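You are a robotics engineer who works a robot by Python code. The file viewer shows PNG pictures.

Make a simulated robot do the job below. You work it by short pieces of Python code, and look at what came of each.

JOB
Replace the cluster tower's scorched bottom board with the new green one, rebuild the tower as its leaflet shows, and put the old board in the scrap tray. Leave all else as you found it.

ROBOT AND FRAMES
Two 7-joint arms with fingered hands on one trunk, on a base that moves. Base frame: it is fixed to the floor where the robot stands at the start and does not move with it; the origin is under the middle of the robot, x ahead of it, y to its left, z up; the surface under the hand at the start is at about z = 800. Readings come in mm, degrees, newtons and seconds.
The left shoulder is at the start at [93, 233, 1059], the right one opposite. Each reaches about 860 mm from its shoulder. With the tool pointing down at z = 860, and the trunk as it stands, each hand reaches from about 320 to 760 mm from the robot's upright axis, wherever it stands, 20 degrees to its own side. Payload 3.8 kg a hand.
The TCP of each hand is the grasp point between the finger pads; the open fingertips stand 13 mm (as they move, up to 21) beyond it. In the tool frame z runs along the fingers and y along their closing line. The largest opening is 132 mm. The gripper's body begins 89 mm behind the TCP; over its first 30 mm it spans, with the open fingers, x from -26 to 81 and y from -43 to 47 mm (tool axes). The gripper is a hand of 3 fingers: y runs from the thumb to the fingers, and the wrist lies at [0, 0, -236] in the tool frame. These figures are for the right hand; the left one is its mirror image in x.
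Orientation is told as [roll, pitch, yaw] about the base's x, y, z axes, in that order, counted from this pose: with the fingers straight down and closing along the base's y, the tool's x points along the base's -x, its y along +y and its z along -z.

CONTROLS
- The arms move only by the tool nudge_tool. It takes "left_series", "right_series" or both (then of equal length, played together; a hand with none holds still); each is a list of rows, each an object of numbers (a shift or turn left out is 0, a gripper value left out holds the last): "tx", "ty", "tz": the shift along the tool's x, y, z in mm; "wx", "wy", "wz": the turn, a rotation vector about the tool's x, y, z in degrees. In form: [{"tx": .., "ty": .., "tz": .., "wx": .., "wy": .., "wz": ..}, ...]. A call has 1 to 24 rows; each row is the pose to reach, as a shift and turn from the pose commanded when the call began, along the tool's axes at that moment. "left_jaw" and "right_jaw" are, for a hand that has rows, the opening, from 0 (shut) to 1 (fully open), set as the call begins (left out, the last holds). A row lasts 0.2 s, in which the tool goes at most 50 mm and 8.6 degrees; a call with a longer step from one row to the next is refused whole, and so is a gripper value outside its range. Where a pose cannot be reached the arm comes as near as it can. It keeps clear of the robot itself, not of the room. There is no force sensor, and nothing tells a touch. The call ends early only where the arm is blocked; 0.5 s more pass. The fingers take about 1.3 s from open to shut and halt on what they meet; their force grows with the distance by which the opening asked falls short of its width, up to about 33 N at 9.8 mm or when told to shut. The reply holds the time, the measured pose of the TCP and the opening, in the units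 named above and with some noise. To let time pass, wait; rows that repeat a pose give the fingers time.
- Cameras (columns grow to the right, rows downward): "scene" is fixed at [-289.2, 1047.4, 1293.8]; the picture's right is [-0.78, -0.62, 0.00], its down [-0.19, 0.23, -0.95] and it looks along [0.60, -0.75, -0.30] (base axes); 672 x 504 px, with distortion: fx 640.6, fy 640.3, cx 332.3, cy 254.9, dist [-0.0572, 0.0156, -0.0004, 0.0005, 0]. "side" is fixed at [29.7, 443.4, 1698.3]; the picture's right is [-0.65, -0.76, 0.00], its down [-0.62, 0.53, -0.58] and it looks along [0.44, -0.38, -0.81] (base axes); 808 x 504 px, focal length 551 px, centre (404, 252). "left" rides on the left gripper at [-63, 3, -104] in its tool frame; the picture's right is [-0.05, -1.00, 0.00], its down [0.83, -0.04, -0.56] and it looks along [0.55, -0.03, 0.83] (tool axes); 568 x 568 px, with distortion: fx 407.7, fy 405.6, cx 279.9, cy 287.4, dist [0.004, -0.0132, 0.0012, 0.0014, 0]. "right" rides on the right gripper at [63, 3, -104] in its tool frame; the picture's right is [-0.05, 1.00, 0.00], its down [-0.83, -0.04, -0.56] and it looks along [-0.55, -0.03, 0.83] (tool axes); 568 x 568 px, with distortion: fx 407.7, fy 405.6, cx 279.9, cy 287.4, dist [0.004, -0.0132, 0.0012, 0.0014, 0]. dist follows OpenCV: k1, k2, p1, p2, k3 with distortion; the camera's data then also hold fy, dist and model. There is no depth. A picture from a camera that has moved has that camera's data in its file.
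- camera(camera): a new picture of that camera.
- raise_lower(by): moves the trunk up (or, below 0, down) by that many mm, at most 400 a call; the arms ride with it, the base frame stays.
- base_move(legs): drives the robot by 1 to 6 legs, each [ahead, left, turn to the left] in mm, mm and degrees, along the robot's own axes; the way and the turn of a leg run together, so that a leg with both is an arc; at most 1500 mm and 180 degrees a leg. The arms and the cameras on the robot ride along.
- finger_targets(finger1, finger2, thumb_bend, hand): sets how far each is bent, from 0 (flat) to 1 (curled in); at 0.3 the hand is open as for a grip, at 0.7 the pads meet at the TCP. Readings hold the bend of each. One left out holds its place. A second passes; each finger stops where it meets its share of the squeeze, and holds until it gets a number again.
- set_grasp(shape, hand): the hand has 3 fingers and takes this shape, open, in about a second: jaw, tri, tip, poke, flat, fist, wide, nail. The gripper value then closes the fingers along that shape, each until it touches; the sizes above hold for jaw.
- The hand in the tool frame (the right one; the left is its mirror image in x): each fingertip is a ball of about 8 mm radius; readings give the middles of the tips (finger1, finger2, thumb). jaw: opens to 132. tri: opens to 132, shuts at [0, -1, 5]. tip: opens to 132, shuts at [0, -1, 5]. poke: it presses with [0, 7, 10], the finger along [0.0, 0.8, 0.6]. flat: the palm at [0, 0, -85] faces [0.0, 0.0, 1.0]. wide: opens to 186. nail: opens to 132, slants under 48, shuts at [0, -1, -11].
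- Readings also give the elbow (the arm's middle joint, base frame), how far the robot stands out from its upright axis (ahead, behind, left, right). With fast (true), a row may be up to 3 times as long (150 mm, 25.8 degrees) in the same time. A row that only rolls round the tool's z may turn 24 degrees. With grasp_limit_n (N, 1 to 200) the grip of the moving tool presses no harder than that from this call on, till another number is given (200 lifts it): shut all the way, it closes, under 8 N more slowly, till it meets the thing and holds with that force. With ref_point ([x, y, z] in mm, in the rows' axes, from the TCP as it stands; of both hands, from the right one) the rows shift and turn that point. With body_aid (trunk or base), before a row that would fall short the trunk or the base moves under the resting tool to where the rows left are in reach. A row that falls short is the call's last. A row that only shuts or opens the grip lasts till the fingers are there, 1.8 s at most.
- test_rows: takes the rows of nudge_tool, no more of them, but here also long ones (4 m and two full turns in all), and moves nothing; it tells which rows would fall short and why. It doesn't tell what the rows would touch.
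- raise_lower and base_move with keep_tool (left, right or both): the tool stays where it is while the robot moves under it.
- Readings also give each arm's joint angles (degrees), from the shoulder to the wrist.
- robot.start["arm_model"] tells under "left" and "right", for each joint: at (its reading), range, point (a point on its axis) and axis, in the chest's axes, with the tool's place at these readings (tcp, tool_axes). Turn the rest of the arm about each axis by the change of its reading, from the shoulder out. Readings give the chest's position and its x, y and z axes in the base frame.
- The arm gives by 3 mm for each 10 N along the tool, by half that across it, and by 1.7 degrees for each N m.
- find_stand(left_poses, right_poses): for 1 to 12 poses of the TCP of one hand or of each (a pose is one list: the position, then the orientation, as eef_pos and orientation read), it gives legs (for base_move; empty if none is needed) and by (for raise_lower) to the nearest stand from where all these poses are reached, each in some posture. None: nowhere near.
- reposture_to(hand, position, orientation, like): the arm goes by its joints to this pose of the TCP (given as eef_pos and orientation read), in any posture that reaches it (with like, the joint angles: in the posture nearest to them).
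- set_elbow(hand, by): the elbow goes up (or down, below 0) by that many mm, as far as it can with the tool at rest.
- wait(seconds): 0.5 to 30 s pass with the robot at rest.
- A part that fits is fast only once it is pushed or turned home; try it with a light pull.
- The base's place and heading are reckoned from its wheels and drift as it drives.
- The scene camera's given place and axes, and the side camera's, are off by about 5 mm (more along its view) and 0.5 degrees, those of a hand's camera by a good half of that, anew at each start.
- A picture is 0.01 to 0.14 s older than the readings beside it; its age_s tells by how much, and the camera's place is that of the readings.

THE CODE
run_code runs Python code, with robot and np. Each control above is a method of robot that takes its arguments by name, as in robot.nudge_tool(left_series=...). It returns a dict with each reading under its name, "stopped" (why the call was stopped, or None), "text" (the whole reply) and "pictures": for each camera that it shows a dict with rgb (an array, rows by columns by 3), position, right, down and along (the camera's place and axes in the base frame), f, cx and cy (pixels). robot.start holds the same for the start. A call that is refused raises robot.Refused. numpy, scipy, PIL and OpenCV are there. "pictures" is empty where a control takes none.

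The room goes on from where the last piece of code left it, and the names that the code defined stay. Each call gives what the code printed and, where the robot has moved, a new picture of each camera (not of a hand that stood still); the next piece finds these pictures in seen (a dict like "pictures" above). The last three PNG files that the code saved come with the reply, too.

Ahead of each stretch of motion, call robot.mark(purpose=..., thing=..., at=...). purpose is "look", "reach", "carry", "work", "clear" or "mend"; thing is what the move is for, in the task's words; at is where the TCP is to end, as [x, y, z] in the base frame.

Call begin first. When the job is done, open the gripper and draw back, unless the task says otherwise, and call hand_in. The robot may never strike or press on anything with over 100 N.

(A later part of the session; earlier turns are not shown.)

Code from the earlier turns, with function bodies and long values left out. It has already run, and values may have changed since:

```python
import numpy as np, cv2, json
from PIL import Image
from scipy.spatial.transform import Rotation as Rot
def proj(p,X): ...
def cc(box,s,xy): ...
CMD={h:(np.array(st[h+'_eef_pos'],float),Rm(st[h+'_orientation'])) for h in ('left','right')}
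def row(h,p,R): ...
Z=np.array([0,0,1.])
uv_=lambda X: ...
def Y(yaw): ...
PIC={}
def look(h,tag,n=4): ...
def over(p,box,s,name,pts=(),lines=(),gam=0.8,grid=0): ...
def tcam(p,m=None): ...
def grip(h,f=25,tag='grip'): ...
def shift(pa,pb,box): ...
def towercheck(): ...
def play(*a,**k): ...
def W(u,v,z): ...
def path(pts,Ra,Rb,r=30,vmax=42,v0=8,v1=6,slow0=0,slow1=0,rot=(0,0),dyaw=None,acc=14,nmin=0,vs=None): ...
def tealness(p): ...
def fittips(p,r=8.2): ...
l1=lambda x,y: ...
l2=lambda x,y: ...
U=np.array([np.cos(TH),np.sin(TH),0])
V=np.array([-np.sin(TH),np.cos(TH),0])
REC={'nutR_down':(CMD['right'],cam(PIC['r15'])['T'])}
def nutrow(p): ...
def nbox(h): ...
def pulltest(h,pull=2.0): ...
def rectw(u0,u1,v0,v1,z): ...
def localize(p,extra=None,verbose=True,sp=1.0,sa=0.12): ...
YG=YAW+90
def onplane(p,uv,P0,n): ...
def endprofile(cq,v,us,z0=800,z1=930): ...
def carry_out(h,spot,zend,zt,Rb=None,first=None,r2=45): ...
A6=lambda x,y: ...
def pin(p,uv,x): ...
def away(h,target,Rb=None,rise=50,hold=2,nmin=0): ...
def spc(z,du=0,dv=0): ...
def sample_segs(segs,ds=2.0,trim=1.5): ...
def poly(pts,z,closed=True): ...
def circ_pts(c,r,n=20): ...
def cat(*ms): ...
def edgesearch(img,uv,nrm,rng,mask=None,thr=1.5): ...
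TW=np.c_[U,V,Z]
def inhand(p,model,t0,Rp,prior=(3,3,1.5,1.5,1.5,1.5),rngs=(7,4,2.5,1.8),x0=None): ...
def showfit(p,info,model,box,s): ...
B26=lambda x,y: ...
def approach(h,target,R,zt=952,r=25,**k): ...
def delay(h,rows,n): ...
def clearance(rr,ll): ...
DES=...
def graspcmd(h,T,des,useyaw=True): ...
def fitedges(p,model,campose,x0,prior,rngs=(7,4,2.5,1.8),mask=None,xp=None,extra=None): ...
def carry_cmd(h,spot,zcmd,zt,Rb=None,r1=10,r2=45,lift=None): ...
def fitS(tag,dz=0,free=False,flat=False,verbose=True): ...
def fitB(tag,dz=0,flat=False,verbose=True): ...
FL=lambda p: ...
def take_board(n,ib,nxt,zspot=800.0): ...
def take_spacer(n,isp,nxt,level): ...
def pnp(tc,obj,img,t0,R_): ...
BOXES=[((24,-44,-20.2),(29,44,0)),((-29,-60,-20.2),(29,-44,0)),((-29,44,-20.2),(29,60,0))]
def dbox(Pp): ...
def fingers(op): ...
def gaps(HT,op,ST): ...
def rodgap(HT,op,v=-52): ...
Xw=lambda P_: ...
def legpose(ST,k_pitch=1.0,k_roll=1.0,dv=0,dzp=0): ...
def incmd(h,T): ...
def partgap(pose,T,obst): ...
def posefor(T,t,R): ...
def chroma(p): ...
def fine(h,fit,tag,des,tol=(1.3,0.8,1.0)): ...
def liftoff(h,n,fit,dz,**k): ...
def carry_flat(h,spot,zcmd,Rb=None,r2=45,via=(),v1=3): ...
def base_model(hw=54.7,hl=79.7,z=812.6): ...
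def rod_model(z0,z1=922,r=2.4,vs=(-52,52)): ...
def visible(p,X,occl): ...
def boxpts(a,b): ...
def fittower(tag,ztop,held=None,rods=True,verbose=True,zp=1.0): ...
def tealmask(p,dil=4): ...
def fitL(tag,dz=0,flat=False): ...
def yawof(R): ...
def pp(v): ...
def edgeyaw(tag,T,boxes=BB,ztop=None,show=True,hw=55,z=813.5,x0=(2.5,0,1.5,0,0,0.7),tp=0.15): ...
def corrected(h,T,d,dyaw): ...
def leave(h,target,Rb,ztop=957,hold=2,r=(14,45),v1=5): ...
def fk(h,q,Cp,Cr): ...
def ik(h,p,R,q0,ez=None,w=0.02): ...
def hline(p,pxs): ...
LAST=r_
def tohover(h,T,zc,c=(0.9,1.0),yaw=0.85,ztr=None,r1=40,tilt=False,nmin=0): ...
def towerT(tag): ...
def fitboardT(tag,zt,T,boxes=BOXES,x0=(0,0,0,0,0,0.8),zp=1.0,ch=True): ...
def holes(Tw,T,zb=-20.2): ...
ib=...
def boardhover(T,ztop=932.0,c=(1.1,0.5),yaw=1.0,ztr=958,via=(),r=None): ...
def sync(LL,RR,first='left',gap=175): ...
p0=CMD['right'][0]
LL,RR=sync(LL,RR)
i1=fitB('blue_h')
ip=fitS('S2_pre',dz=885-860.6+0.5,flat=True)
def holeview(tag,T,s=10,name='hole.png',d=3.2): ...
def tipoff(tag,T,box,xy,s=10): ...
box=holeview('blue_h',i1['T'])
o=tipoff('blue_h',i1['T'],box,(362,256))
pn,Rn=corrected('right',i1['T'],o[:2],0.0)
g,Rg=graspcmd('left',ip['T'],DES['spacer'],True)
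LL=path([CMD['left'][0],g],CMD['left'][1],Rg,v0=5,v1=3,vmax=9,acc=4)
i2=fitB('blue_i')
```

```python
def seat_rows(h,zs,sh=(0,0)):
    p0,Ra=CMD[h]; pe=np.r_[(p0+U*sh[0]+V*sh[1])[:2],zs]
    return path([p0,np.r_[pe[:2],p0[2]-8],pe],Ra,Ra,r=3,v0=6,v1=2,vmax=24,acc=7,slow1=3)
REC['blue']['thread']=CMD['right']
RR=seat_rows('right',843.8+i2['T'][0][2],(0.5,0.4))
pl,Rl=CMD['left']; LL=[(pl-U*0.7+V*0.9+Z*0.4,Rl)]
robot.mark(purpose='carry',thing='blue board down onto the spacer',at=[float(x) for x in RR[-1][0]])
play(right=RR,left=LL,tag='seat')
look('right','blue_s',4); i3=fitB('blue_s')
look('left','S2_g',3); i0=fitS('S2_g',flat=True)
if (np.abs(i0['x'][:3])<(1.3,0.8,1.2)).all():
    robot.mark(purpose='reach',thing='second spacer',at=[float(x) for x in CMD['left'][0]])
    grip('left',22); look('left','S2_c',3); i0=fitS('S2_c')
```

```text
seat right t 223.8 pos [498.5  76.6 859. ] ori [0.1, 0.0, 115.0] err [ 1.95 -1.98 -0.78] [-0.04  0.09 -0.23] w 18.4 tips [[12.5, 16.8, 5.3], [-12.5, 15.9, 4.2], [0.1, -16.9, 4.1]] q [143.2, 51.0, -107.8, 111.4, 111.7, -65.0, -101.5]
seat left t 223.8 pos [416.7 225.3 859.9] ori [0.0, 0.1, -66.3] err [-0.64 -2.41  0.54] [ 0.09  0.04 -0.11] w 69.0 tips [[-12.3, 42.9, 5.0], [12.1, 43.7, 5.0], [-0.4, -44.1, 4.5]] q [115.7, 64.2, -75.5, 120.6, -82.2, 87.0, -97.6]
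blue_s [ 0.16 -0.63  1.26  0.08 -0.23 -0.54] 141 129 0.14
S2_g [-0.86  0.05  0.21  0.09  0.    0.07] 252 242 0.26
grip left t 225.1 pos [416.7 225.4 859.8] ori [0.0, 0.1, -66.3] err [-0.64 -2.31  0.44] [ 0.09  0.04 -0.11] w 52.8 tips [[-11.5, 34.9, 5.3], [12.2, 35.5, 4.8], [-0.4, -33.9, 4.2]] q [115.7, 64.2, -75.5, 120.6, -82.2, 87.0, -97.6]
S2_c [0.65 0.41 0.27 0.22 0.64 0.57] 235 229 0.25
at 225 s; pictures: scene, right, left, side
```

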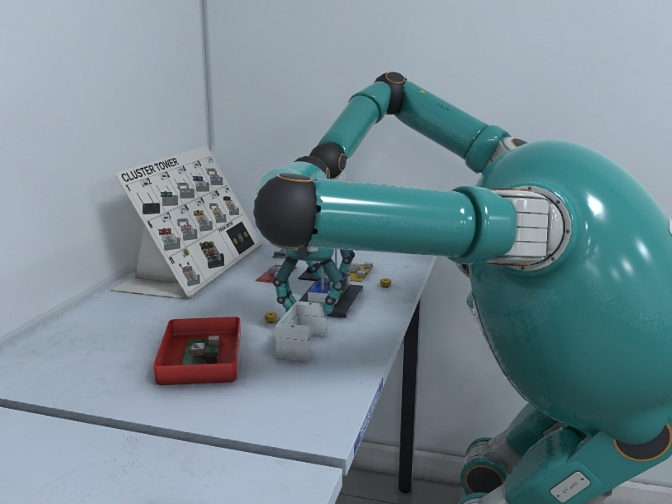

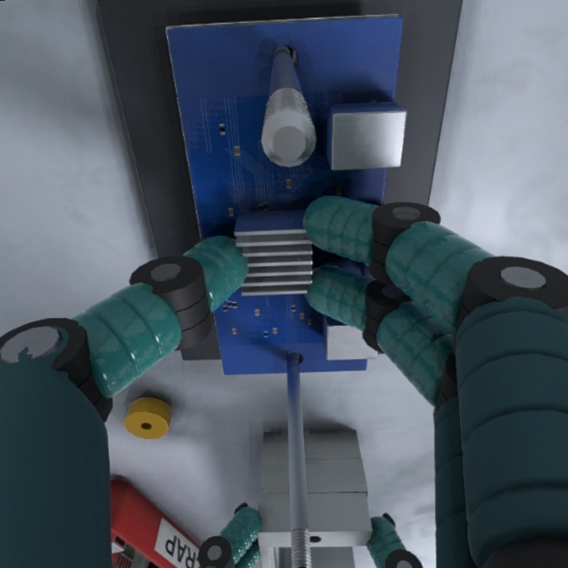

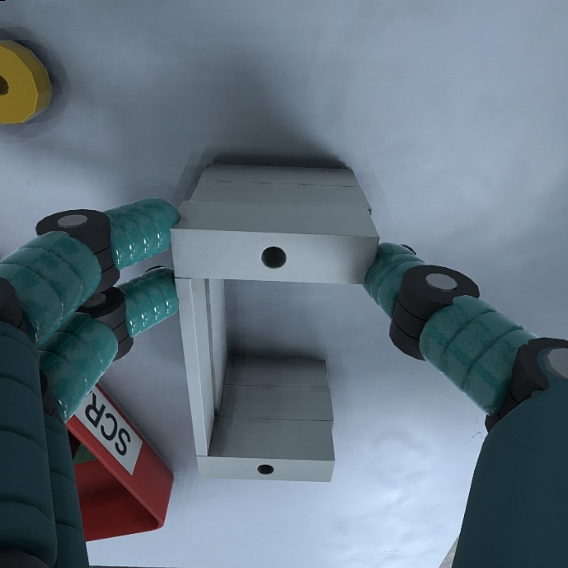

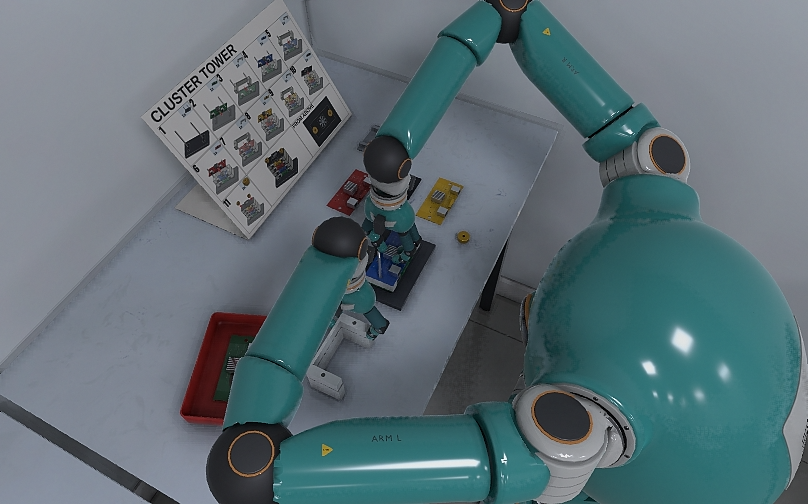

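```python
REC['blue']['seat']=CMD['right']
RR=leave('right',W(174,-140,842),Y(YG-0.8),r=(12,60),v1=5)
LL=tohover('left',i0['T'],950.7,c=(1.1,0.8))
LL,RR=sync(LL,RR,first='right',gap=168); print(len(LL),len(RR),clearance(LL,RR))
print(np.hstack([np.array([uv_(a[0]) for a in (X+[X[-1]]*30)[:max(len(LL),len(RR))]]).round(0) for X in (LL,RR)]))
n=max(len(LL),len(RR)); t_=robot.test_rows(left_series=[row('left',*a) for a in (LL+[LL[-1]]*n)[:n]],right_series=[row('right',*a) for a in (RR+[RR[-1]]*n)[:n]])['text']; print(t_)
if t_.startswith('every'):
    robot.mark(purpose='carry',thing='second spacer to the rods',at=[float(x) for x in LL[-1][0]])
    play(left=LL,right=RR,rj=0.21,tag='carry'); print('elbow',uv_(np.array(LAST['right_elbow'])))
    look('left','S2_h',4); i1=fitS('S2_h',free=True)
    look('right','red_p',3); ib=fitB('red_p',dz=842-818.9,flat=True)
    ft=fittower('S2_h',843.8,held=(i1['T'][0],i1['T'][1],BOXES)); fb=fitboardT('S2_h',843.8,i1['T'])
    print('by base+rods',holes(ft['T'],i1['T'])); print('by board',holes(fb['T'],i1['T']))
    Image.fromarray(over(PIC['S2_h'],(160,65,400,485),2.5,None,pts=[ft['proj'](ft['M'][0]),fb['proj'](fb['M'][0])],gam=0.7)).save('fit.png')
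```

```text
15 14 [169. 169. 169. 169. 169. 189. 196. 198. 205. 216. 217. 204. 197. 196. 196.]
[[  -9.  169.  859.    4.    1.  860.]
 [  -9.  169.  859.    4.    1.  860.]
 [  -9.  169.  865.    4.    1.  875.]
 [  -9.  169.  879.    4.    1.  903.]
 [  -9.  169.  904.    4.    1.  942.]
 [  -9.  167.  939.   27.  -18.  956.]
 [  -7.  140.  962.   59.  -45.  955.]
 [  -6.  103.  962.   90.  -71.  954.]
 [  -4.   66.  962.  122.  -97.  954.]
 [  -2.   28.  962.  153. -122.  946.]
 [  -1.   -7.  962.  172. -138.  916.]
 [   1.  -33.  962.  174. -140.  878.]
 [   1.  -46.  959.  174. -140.  854.]
 [   1.  -47.  953.  174. -140.  842.]
 [   1.  -47.  950.  174. -140.  842.]]
every row is in reach
left fingertips at the last pose, as now bent (base frame): [[549.0, 37.0, 946.0], [540.0, 59.0, 946.0], [482.0, 20.0, 947.0]]
right fingertips at the last pose, as now bent (base frame): [[699.0, 0.0, 836.0], [690.0, 22.0, 836.0], [725.0, 24.0, 837.0]]
carry right t 229.1 pos [709.8  16.6 840.9] ori [-0.1, 0.1, 113.2] err [ 0.83 -1.21 -1.1 ] [-0.05 -0.13  0.31] w 28.0 tips [[11.7, 20.1, 5.1], [-12.1, 21.8, 5.6], [-0.8, -22.7, 3.6]] q [130.5, 56.8, -107.6, 76.7, 113.2, -73.2, -138.7]
carry left t 229.1 pos [512.3  32.9 951.7] ori [0.0, 0.1, -66.3] err [-0.85 -1.08  1.27] [ 0.09  0.04 -0.27] w 52.1 tips [[-11.5, 34.9, 5.3], [12.2, 35.5, 4.8], [-0.4, -33.9, 4.2]] q [133.3, 27.9, -73.4, 85.6, -74.6, 95.0, -92.0]
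elbow [ -63.6  -308.77 1151.5 ]
S2_h [ 0.5   0.05  0.18 -0.77  0.78  0.64] 271 256 0.27
red_p [-1.24  2.79  1.01  0.24  0.12 -1.31] 160 150 0.1
S2_h x [-0.21 -2.34  4.08 -0.04 -0.31  0.72] n 187 170 0.18 sd [0.05 0.53 0.25 0.13 0.04 0.03] | tcp [ -0.01 -44.61 947.01] -cmd [-1.19  1.91 -3.42] yaw -1.01
S2_h board x [-0.87  0.11 -0.17 -0.07 -0.02  0.78] 92 92 0.04 sd [0.21 0.14 0.24 0.13 0.14 0.06]
by base+rods [[-0.13 -2.11 -2.27]
 [-0.27 -2.11 -1.09]]
by board [[-0.68  0.35 -6.5 ]
 [-0.94  0.36 -5.37]]
at 229 s; pictures: scene, right, left, side, fit.png
```

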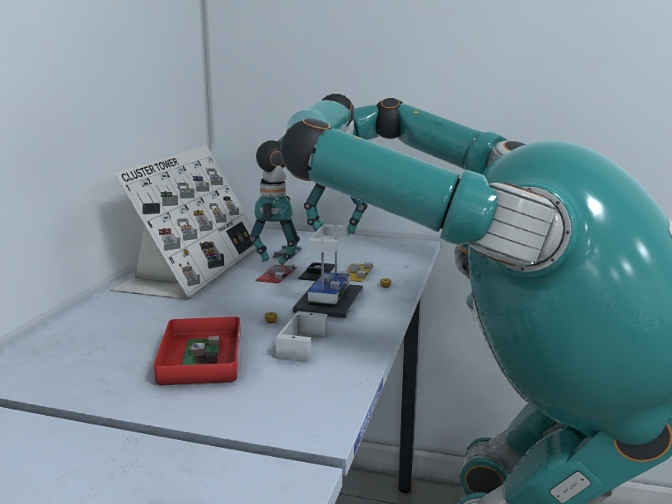

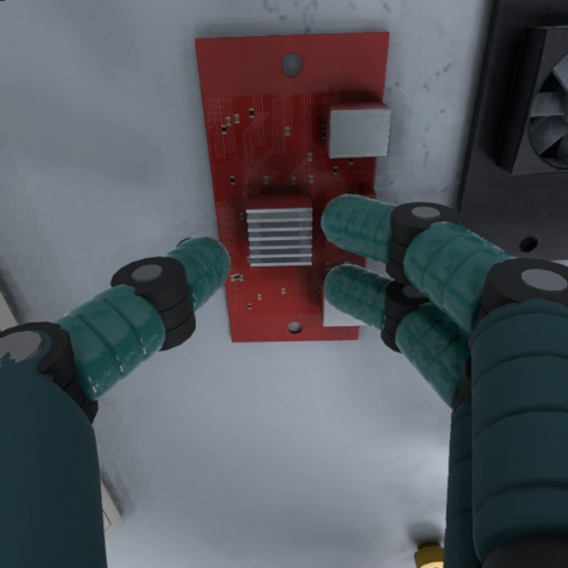

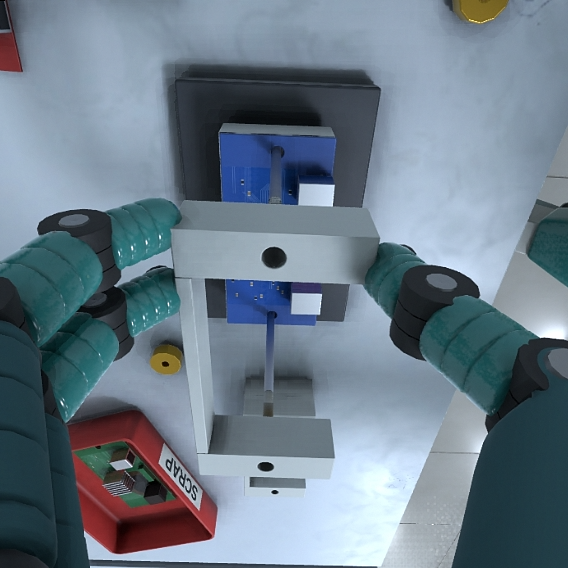

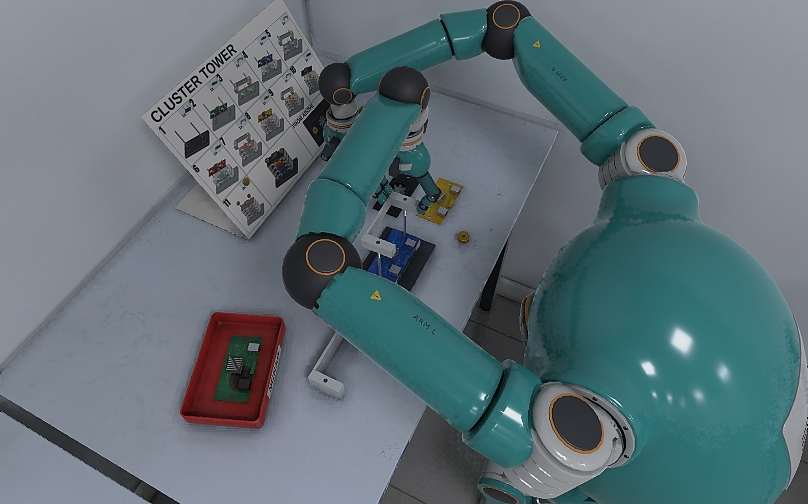

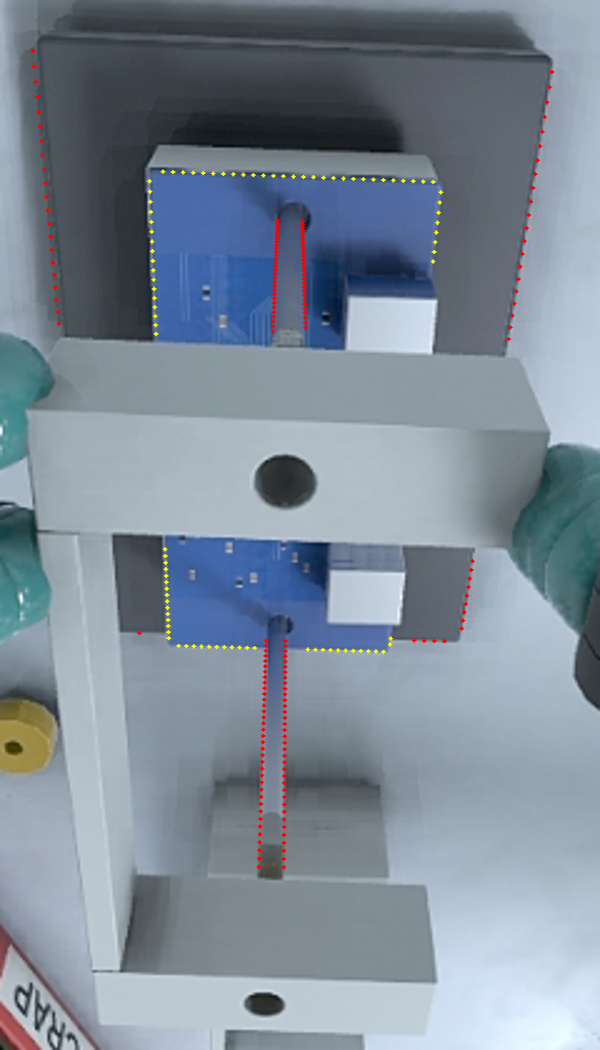

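```python
for bx in ((168,70,190,92),(368,78,390,100)): print(shift(PIC['S1_h'],PIC['S2_h'],bx))
pn,Rn=corrected('left',i1['T'],(-0.2,-0.1),0.0)
g,Rg=graspcmd('right',ib['T'],DES['board'],True); print(uv_(g),yawof(Rg))
p0,Ra=CMD['right']; RR=path([p0,np.r_[g[:2],p0[2]-5],g],Ra,Rg,r=3,v0=5,v1=3,vmax=8,acc=4,rot=(0,14))
robot.mark(purpose='carry',thing='second spacer onto the rods',at=[float(x) for x in pn-Z*12])
play(left=[(pn-Z*1.5,Rn),(pn-Z*4,Rn),(pn-Z*8,Rn),(pn-Z*12,Rn)],right=RR,tag='thread')
look('left','S2_i',4); i2=fitS('S2_i',free=True)
look('right','red_g',3); ib=fitB('red_g',flat=True)
```

```text
(array([-0.26,  1.04], dtype=float32), 0.96)
(array([-0.57, -0.8 ], dtype=float32), 0.99)
[ 172.8  -137.29  819.91] 111.57592457694618
thread right t 230.3 pos [707.   19.7 820.6] ori [-0.2, 0.1, 111.8] err [ 0.22 -0.11  0.69] [-0.02 -0.22  0.22] w 28.0 tips [[11.7, 20.1, 5.1], [-12.1, 21.8, 5.6], [-0.8, -22.7, 3.6]] q [128.6, 55.7, -108.9, 77.2, 112.7, -70.1, -136.5]
thread left t 230.3 pos [513.3  32.5 939.7] ori [0.0, 0.1, -66.2] err [ 0.29 -1.31  1.27] [ 0.09  0.04 -0.17] w 52.1 tips [[-11.5, 34.9, 5.3], [12.2, 35.5, 4.8], [-0.4, -33.9, 4.2]] q [131.8, 27.8, -74.2, 86.5, -75.8, 93.7, -91.6]
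S2_i [ 0.53  0.06  0.16 -0.78  0.81  0.63] 270 251 0.26
red_g [ 0.84 -0.95 -0.32  0.15  0.2   0.08] 157 147 0.14
at 230 s; pictures: scene, right, left, side
```

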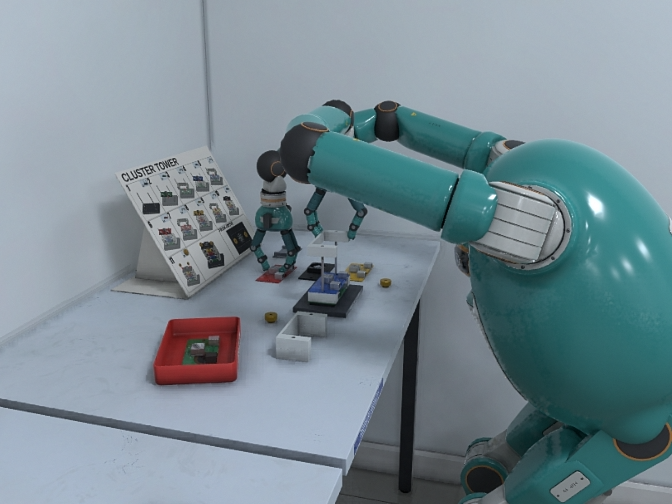

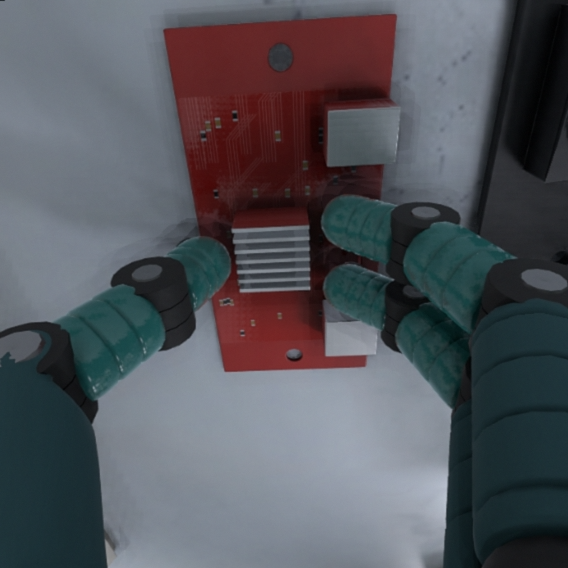

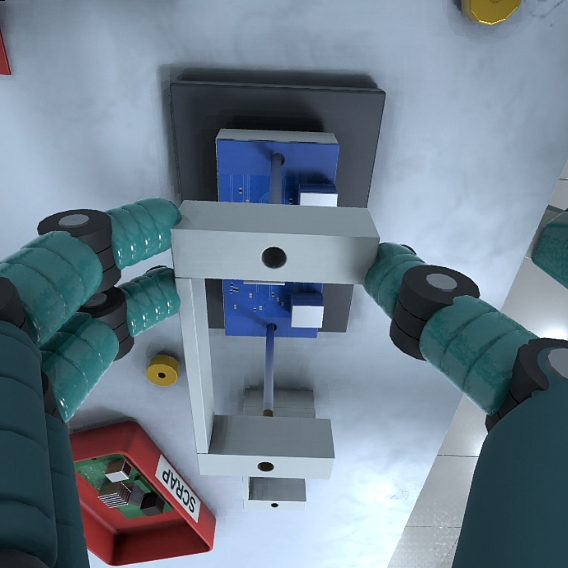

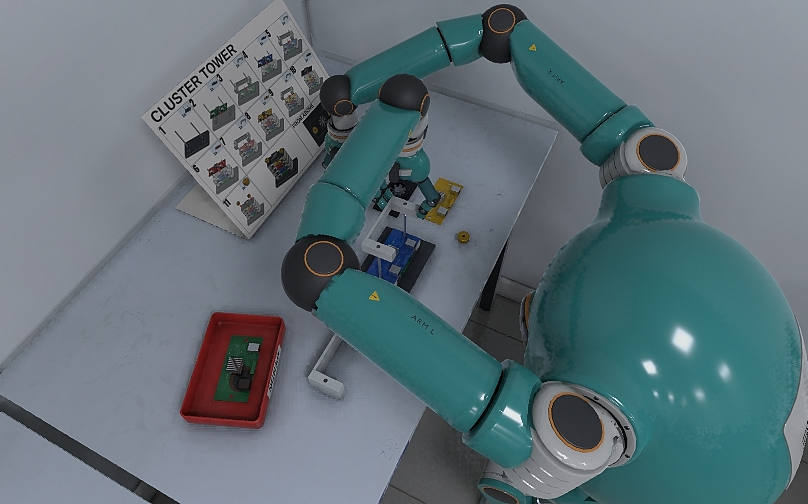

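```python
def legz(T): return (T[0]+T[1]@np.array([0,-47,0]))[2]
REC['S2']['thread']=CMD['left']
LL=seat_rows('left',863.9+legz(i2['T'])+0.2,(-0.2,0.3)); print(LL[-1][0])
pr_,Rr=CMD['right']
robot.mark(purpose='carry',thing='second spacer down onto the blue board',at=[float(x) for x in LL[-1][0]])
play(left=LL,right=[(pr_-V*0.8+U*0.5-Z*0.4,Rr)],tag='seat')
look('left','S2_s',4); i3=fitS('S2_s')
look('right','red_g',3); ib=fitB('red_g',flat=True)
if (np.abs(ib['x'][:3])<(1.3,0.8,1.0)).all():
    robot.mark(purpose='reach',thing='red board',at=[float(x) for x in CMD['right'][0]])
    grip('right',15); look('right','red_c',3); ib=fitB('red_c')
```

```text
[512.71  34.   863.3 ]
seat right t 232.0 pos [708.2  18.2 820.2] ori [-0.3, 0.1, 111.8] err [ 0.64 -1.08  0.69] [ 0.02 -0.32  0.22] w 28.0 tips [[11.7, 20.1, 5.1], [-12.1, 21.8, 5.6], [-0.8, -22.7, 3.6]] q [128.9, 55.8, -108.7, 77.0, 112.7, -70.5, -136.7]
seat left t 232.0 pos [511.5  33.6 864.9] ori [0.0, 0.1, -66.3] err [-1.21 -0.4   1.6 ] [ 0.09  0.04 -0.27] w 52.1 tips [[-11.5, 34.9, 5.3], [12.2, 35.5, 4.8], [-0.4, -33.9, 4.2]] q [126.6, 26.9, -79.4, 89.9, -81.0, 86.9, -89.9]
S2_s [ 0.69  0.31  0.22 -0.1   0.82  0.64] 226 218 0.2
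red_g [-0.44 -0.08 -0.39  0.18  0.15  0.08] 158 146 0.12
grip right t 233.2 pos [708.1  18.2 820. ] ori [-0.3, 0.1, 111.8] err [ 0.54 -1.08  0.49] [ 0.02 -0.32  0.22] w 19.0 tips [[12.3, 16.8, 4.9], [-11.8, 16.5, 5.5], [-0.1, -17.4, 3.7]] q [128.9, 55.8, -108.7, 77.0, 112.7, -70.5, -136.7]
red_c [-0.2  -0.08  0.3   0.2  -0.82  0.02] 153 143 0.14
at 233 s; pictures: scene, right, left, side
```

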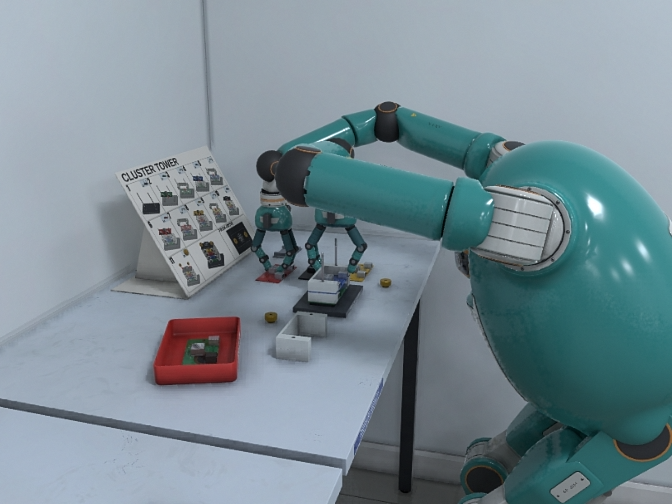

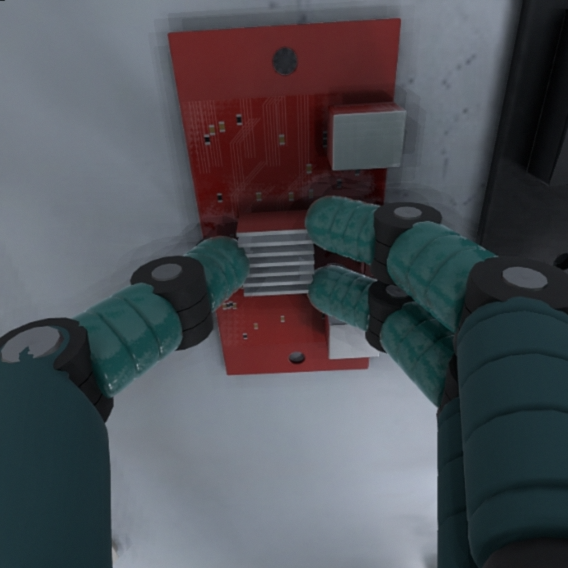

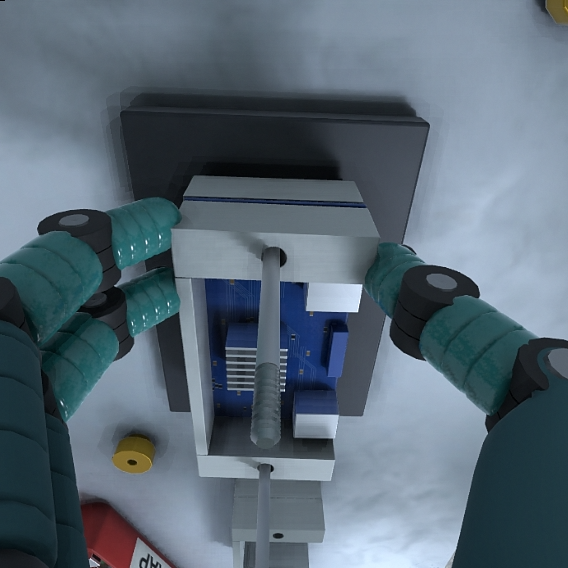

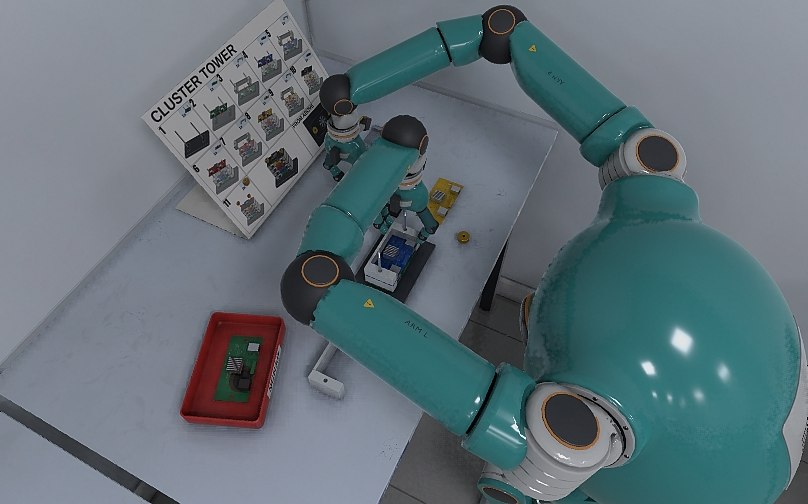

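```python
REC['S2']['seat']=CMD['left']
p0=CMD['right'][0]
RR=boardhover(ib['T'],c=(0.3,0.2),via=[np.r_[p0[:2],958]],r=[60,7])
LL=leave('left',W(-9,168.8,865),Y(-66.3),r=(12,45),v1=5)
LL,RR=sync(LL,RR); print(len(LL),len(RR),clearance(LL,RR))
print(np.hstack([np.array([uv_(a[0]) for a in (X+[X[-1]]*30)[:max(len(LL),len(RR))]]).round(0) for X in (LL,RR)]))
robot.mark(purpose='carry',thing='red board to the rods',at=[float(x) for x in RR[-1][0]])
play(left=LL,right=RR,lj=0.53,tag='carry')
look('right','red_h',4); i1=fitB('red_h')
look('left','S3_pre',3); ip=fitS('S3_pre',dz=865-840.4+1,flat=True)
box=holeview('red_h',i1['T'])
print('board yaw',yawof(PIC['red_h']['tcp'][1])-YG+i1['x'][5])
```

```text
14 15 [195. 195. 195. 195. 195. 202. 200. 193. 190. 193. 194. 180. 170. 169. 169.]
[[   1.  -46.  863.  173. -138.  820.]
 [   1.  -46.  864.  173. -138.  825.]
 [   1.  -46.  877.  173. -138.  839.]
 [   1.  -46.  903.  173. -138.  863.]
 [   1.  -46.  939.  173. -138.  897.]
 [  -0.  -21.  956.  168. -133.  932.]
 [  -2.   17.  956.  146. -116.  954.]
 [  -4.   56.  955.  118.  -93.  958.]
 [  -6.   95.  954.   90.  -70.  958.]
 [  -7.  133.  952.   62.  -46.  958.]
 [  -9.  164.  932.   35.  -25.  958.]
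 [  -9.  169.  898.   16.   -9.  958.]
 [  -9.  169.  876.    6.   -1.  956.]
 [  -9.  169.  865.    5.    0.  951.]
 [  -9.  169.  865.    5.    0.  949.]]
carry right t 237.5 pos [498.6  78.9 947. ] ori [0.1, -0.1, 114.5] err [ 1.15  0.63 -1.5 ] [ 0.05  0.13 -0.17] w 18.3 tips [[12.2, 15.3, 5.0], [-11.6, 16.5, 5.5], [-0.1, -17.4, 3.7]] q [150.6, 54.4, -102.7, 107.5, 121.0, -75.4, -105.9]
carry left t 237.5 pos [418.  226.3 865.2] ori [0.0, 0.1, -66.3] err [ 0.68 -0.76  0.2 ] [ 0.09  0.04 -0.  ] w 69.0 tips [[-11.0, 42.0, 5.1], [12.6, 42.8, 5.6], [-0.1, -43.7, 4.2]] q [116.3, 64.2, -74.5, 120.4, -81.3, 88.1, -97.6]
red_h [ 0.03  0.13  0.26  0.23 -0.95  0.09] 152 135 0.14
S3_pre [-1.91  1.45  1.08  0.11 -0.01  0.63] 251 246 0.22
board yaw 0.8986691909759371
at 238 s; pictures: scene, right, left, side, hole.png
```

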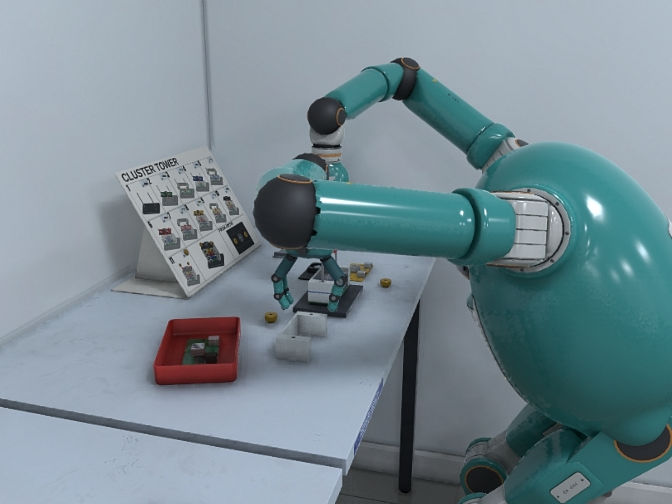

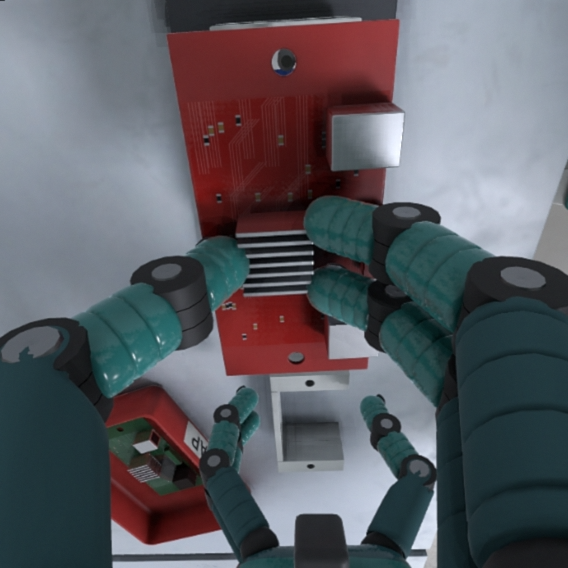

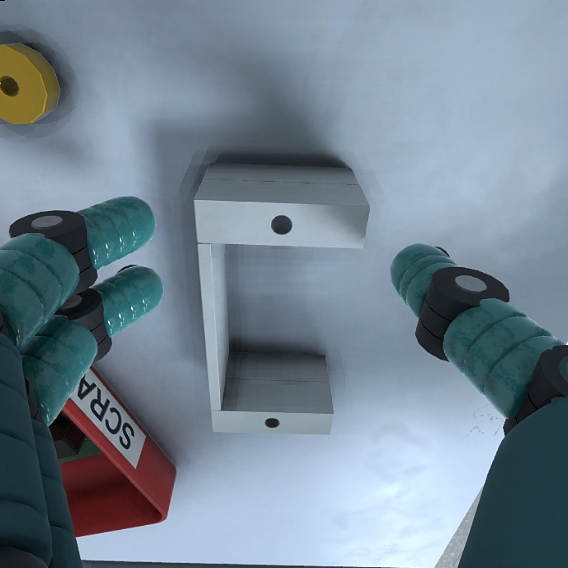

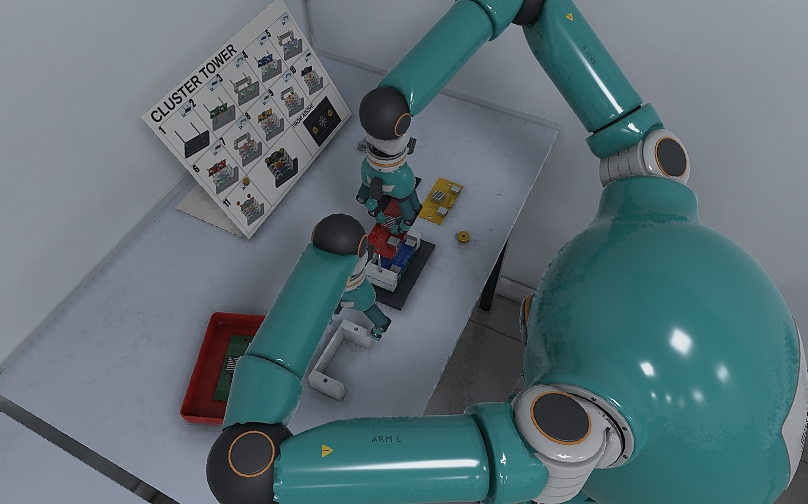

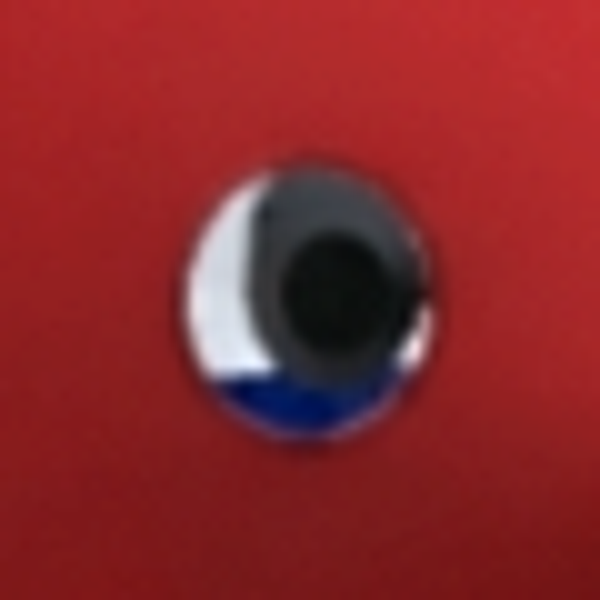

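```python
o=tipoff('red_h',i1['T'],box,(336,292))
pn,Rn=corrected('right',i1['T'],o[:2]*0.75,0.0)
g,Rg=graspcmd('left',ip['T'],DES['spacer'],True); g=g-Z*0.3; print(uv_(g),yawof(Rg))
LL=path([CMD['left'][0],g],CMD['left'][1],Rg,v0=5,v1=3,vmax=9,acc=4)
robot.mark(purpose='carry',thing='red board onto the rods',at=[float(x) for x in pn-Z*10])
play(right=[(pn-Z*0.8,Rn),(pn-Z*2.5,Rn),(pn-Z*6,Rn),(pn-Z*10,Rn)],left=LL,tag='thread')
look('right','red_i',4); i2=fitB('red_i')
look('left','S3_g',3); i0=fitS('S3_g',flat=True)
Image.fromarray(np.hstack([over(PIC['red_i'],(246,20,326,100),6,None),over(PIC['red_i'],(255,320,335,400),6,None)])).save('hole.png')
```

```text
tip from hole [-0.84  0.04 -4.89] at plane [-0.78  0.06 -1.  ]
[-10.39 170.25 840.18] -65.66893041440775
thread right t 238.6 pos [497.3  78.2 937. ] ori [0.2, -0.1, 114.5] err [ 0.4   0.13 -1.5 ] [ 0.01  0.22 -0.17] w 18.6 tips [[12.2, 15.3, 5.0], [-11.6, 16.5, 5.5], [-0.1, -17.4, 3.7]] q [150.2, 54.1, -103.8, 108.3, 120.3, -73.7, -105.6]
thread left t 238.6 pos [415.2 226.6 840.8] ori [0.0, 0.3, -65.6] err [-0.26 -1.23  0.62] [0.27 0.12 0.07] w 69.0 tips [[-11.0, 42.0, 5.1], [12.6, 42.8, 5.6], [-0.1, -43.7, 4.2]] q [113.5, 63.9, -75.9, 121.4, -84.7, 86.1, -96.5]
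red_i [-0.04  0.02  0.51 -0.32 -0.84 -0.01] 149 134 0.14
S3_g [ 0.61 -0.67 -0.11  0.02  0.12  0.04] 249 246 0.28
at 239 s; pictures: scene, right, left, side, hole.png
```

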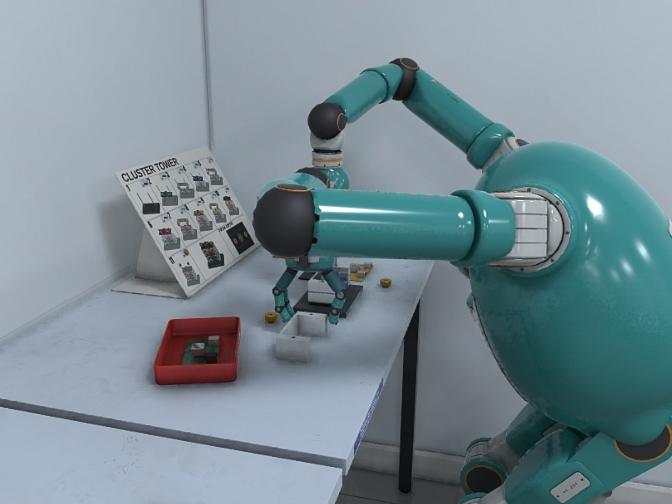

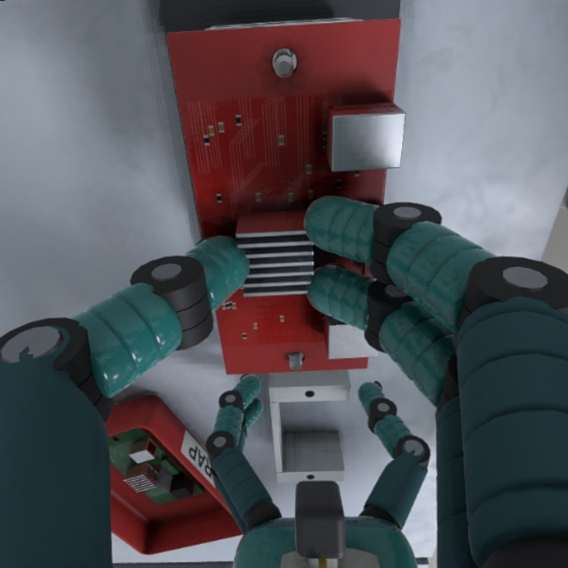

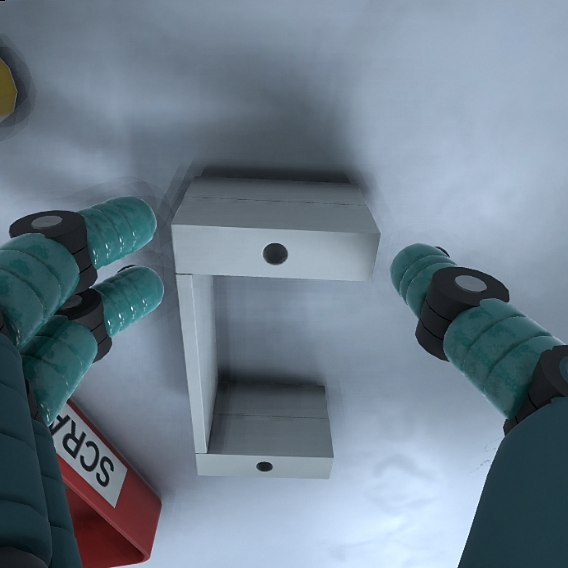

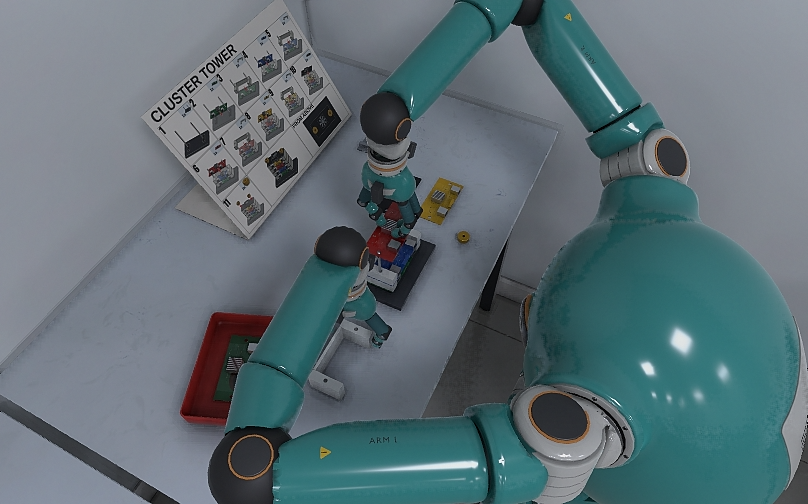

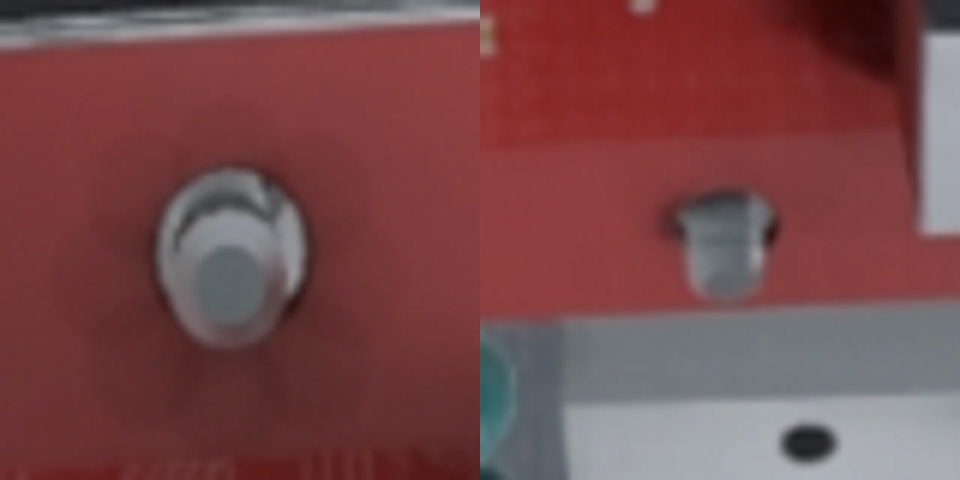

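```python
REC['red']['thread']=CMD['right']
RR=seat_rows('right',865.8+i2['T'][0][2]+0.3,(0.0,0.8))
robot.mark(purpose='carry',thing='red board down onto the spacer',at=[float(x) for x in RR[-1][0]])
play(right=RR,tag='seat')
look('right','red_s',4); i3=fitB('red_s')
look('left','S3_g',3); i0=fitS('S3_g',flat=True)
if (np.abs(i0['x'][:3])<(1.3,0.9,1.2)).all():
    robot.mark(purpose='reach',thing='third spacer',at=[float(x) for x in CMD['left'][0]])
    grip('left',22); look('left','S3_c',3); i0=fitS('S3_c')
```

```text
seat right t 240.2 pos [497.1  78.4 882.9] ori [0.1, -0.1, 114.5] err [ 0.52 -0.4   0.51] [ 0.05  0.13 -0.17] w 18.7 tips [[12.2, 15.3, 5.0], [-11.6, 16.5, 5.5], [-0.1, -17.4, 3.7]] q [145.7, 52.2, -106.6, 110.9, 114.6, -67.6, -102.5]
red_s [-0.12  0.06  0.82 -0.03 -0.2  -0.12] 141 131 0.13
S3_g [ 0.62 -0.68 -0.48  0.02  0.17  0.04] 250 247 0.27
grip left t 241.6 pos [415.1 226.6 841. ] ori [0.0, 0.3, -65.6] err [-0.36 -1.23  0.82] [0.27 0.12 0.07] w 52.6 tips [[-11.7, 34.8, 4.2], [12.4, 34.8, 4.6], [0.4, -34.6, 4.1]] q [113.6, 64.0, -75.8, 121.5, -84.7, 86.1, -96.5]
S3_c [ 0.96 -0.56 -0.15 -0.01  0.44 -0.05] 232 228 0.28
at 242 s; pictures: scene, right, left, side
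```

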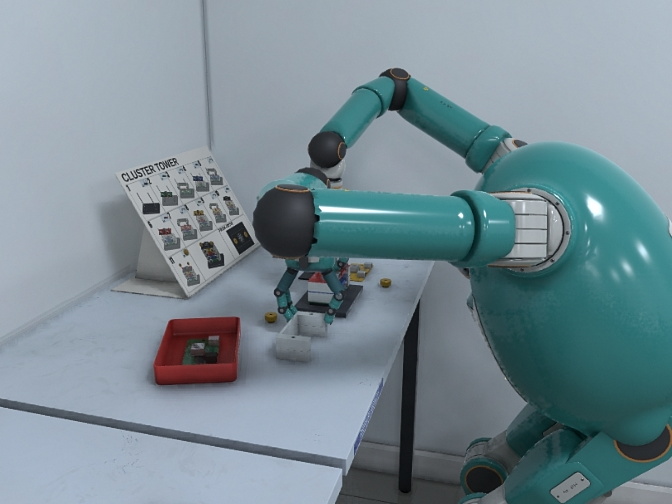

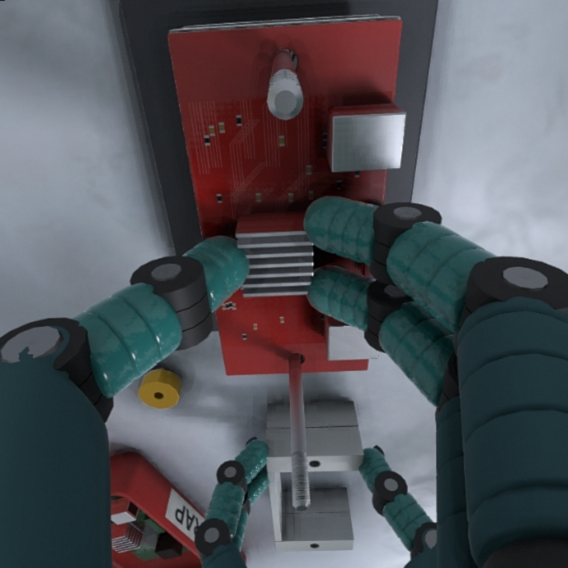

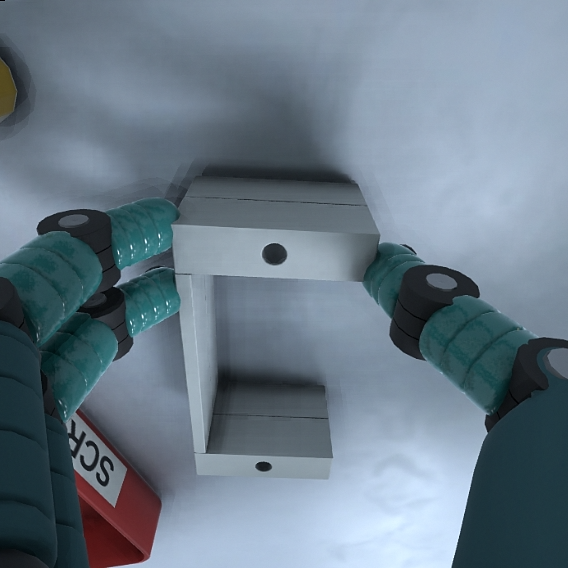

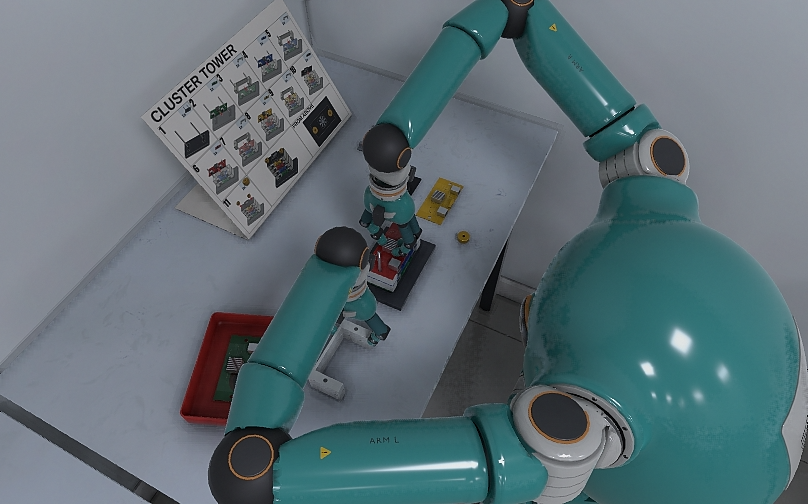

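```python
REC['red']['seat']=CMD['right']
RR=leave('right',W(-6,-200,842),Y(YG),r=(12,55),v1=5)
LL=tohover('left',i0['T'],950.7,c=(1.0,0.8))
LL,RR=sync(LL,RR,first='right',gap=168); print(len(LL),len(RR),clearance(LL,RR))
print(np.hstack([np.array([uv_(a[0]) for a in (X+[X[-1]]*30)[:max(len(LL),len(RR))]]).round(0) for X in (LL,RR)]))
n=max(len(LL),len(RR)); t_=robot.test_rows(left_series=[row('left',*a) for a in (LL+[LL[-1]]*n)[:n]],right_series=[row('right',*a) for a in (RR+[RR[-1]]*n)[:n]])['text']; print(t_)
if t_.startswith('every'):
    robot.mark(purpose='carry',thing='third spacer to the rods',at=[float(x) for x in LL[-1][0]])
    play(left=LL,right=RR,rj=0.21,tag='carry'); print('elbow',uv_(np.array(LAST['right_elbow'])))
    look('left','S3_h',4); i1=fitS('S3_h',free=True)
    look('right','yel_p',3); ib=fitB('yel_p',dz=842-818.9,flat=True)
    ft=fittower('S3_h',865.8,held=(i1['T'][0],i1['T'][1],BOXES)); fb=fitboardT('S3_h',865.8,i1['T'])
    print('by base+rods',holes(ft['T'],i1['T'])); print('by board',holes(fb['T'],i1['T']))
    for bx in ((168,70,190,92),(368,78,390,100)): print(shift(PIC['S1_h'],PIC['S3_h'],bx))
```

```text
14 13 [170. 170. 170. 170. 175. 183. 188. 193. 197. 188. 166. 155. 155. 155.]
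[[ -10.  170.  846.    4.    1.  882.]
 [ -10.  170.  859.    4.    1.  883.]
 [ -10.  170.  882.    4.    1.  898.]
 [ -10.  170.  915.    4.    1.  925.]
 [ -10.  163.  950.    3.  -11.  957.]
 [  -8.  131.  963.    1.  -52.  956.]
 [  -6.   95.  963.   -1.  -93.  955.]
 [  -4.   59.  963.   -3. -134.  954.]
 [  -2.   23.  963.   -5. -174.  947.]
 [  -1.  -10.  963.   -6. -198.  916.]
 [   1.  -34.  963.   -6. -200.  878.]
 [   1.  -45.  958.   -6. -200.  854.]
 [   1.  -46.  954.   -6. -200.  842.]
 [   1.  -46.  951.   -6. -200.  842.]]
every row is in reach
left fingertips at the last pose, as now bent (base frame): [[549.0, 38.0, 947.0], [539.0, 60.0, 947.0], [481.0, 20.0, 948.0]]
right fingertips at the last pose, as now bent (base frame): [[559.0, -127.0, 836.0], [549.0, -105.0, 836.0], [584.0, -103.0, 837.0]]
carry right t 244.7 pos [ 568.  -109.2  839.9] ori [0.0, -0.1, 113.6] err [-0.24  0.26 -2.1 ] [ 0.09  0.04 -0.09] w 27.6 tips [[12.0, 20.8, 5.5], [-12.2, 21.7, 4.5], [0.0, -22.9, 4.9]] q [140.6, 85.4, -116.0, 124.3, 102.0, -68.4, -119.9]
carry left t 244.7 pos [512.4  34.4 952.1] ori [0.1, -0.1, -65.2] err [-0.44 -0.5   1.25] [-0.05 -0.13  0.21] w 52.3 tips [[-12.4, 33.9, 5.6], [12.4, 34.8, 4.6], [0.4, -34.6, 4.1]] q [134.0, 28.5, -74.4, 85.8, -73.7, 94.0, -91.2]
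elbow [-173.28 -426.08 1182.2 ]
S3_h [ 0.61 -0.74 -0.37 -1.    0.21  0.09] 269 243 0.28
yel_p [ 0.57  1.17  1.85  0.18  0.05 -0.42] 157 147 0.15
S3_h x [-0.21 -0.41  2.21 -0.03 -0.02  0.76] n 138 131 0.15 sd [0.05 0.53 0.24 0.13 0.04 0.03] | tcp [ -0.06 -46.1  949.95] -cmd [-1.33 -0.56 -0.9 ] yaw -0.63
S3_h board x [-0.96  0.03  0.88 -0.01 -0.02  0.82] 92 92 0.06 sd [0.16 0.09 0.21 0.1  0.14 0.05]
by base+rods [[-0.1   0.32 -4.9 ]
 [ 0.56  0.34 -2.92]]
by board [[-0.8   0.77 -6.24]
 [-0.24  0.79 -4.23]]
(array([ 1.76, -0.83], dtype=float32), 0.87)
(array([0.54, 0.71], dtype=float32), 0.99)
at 245 s; pictures: scene, right, left, side
```

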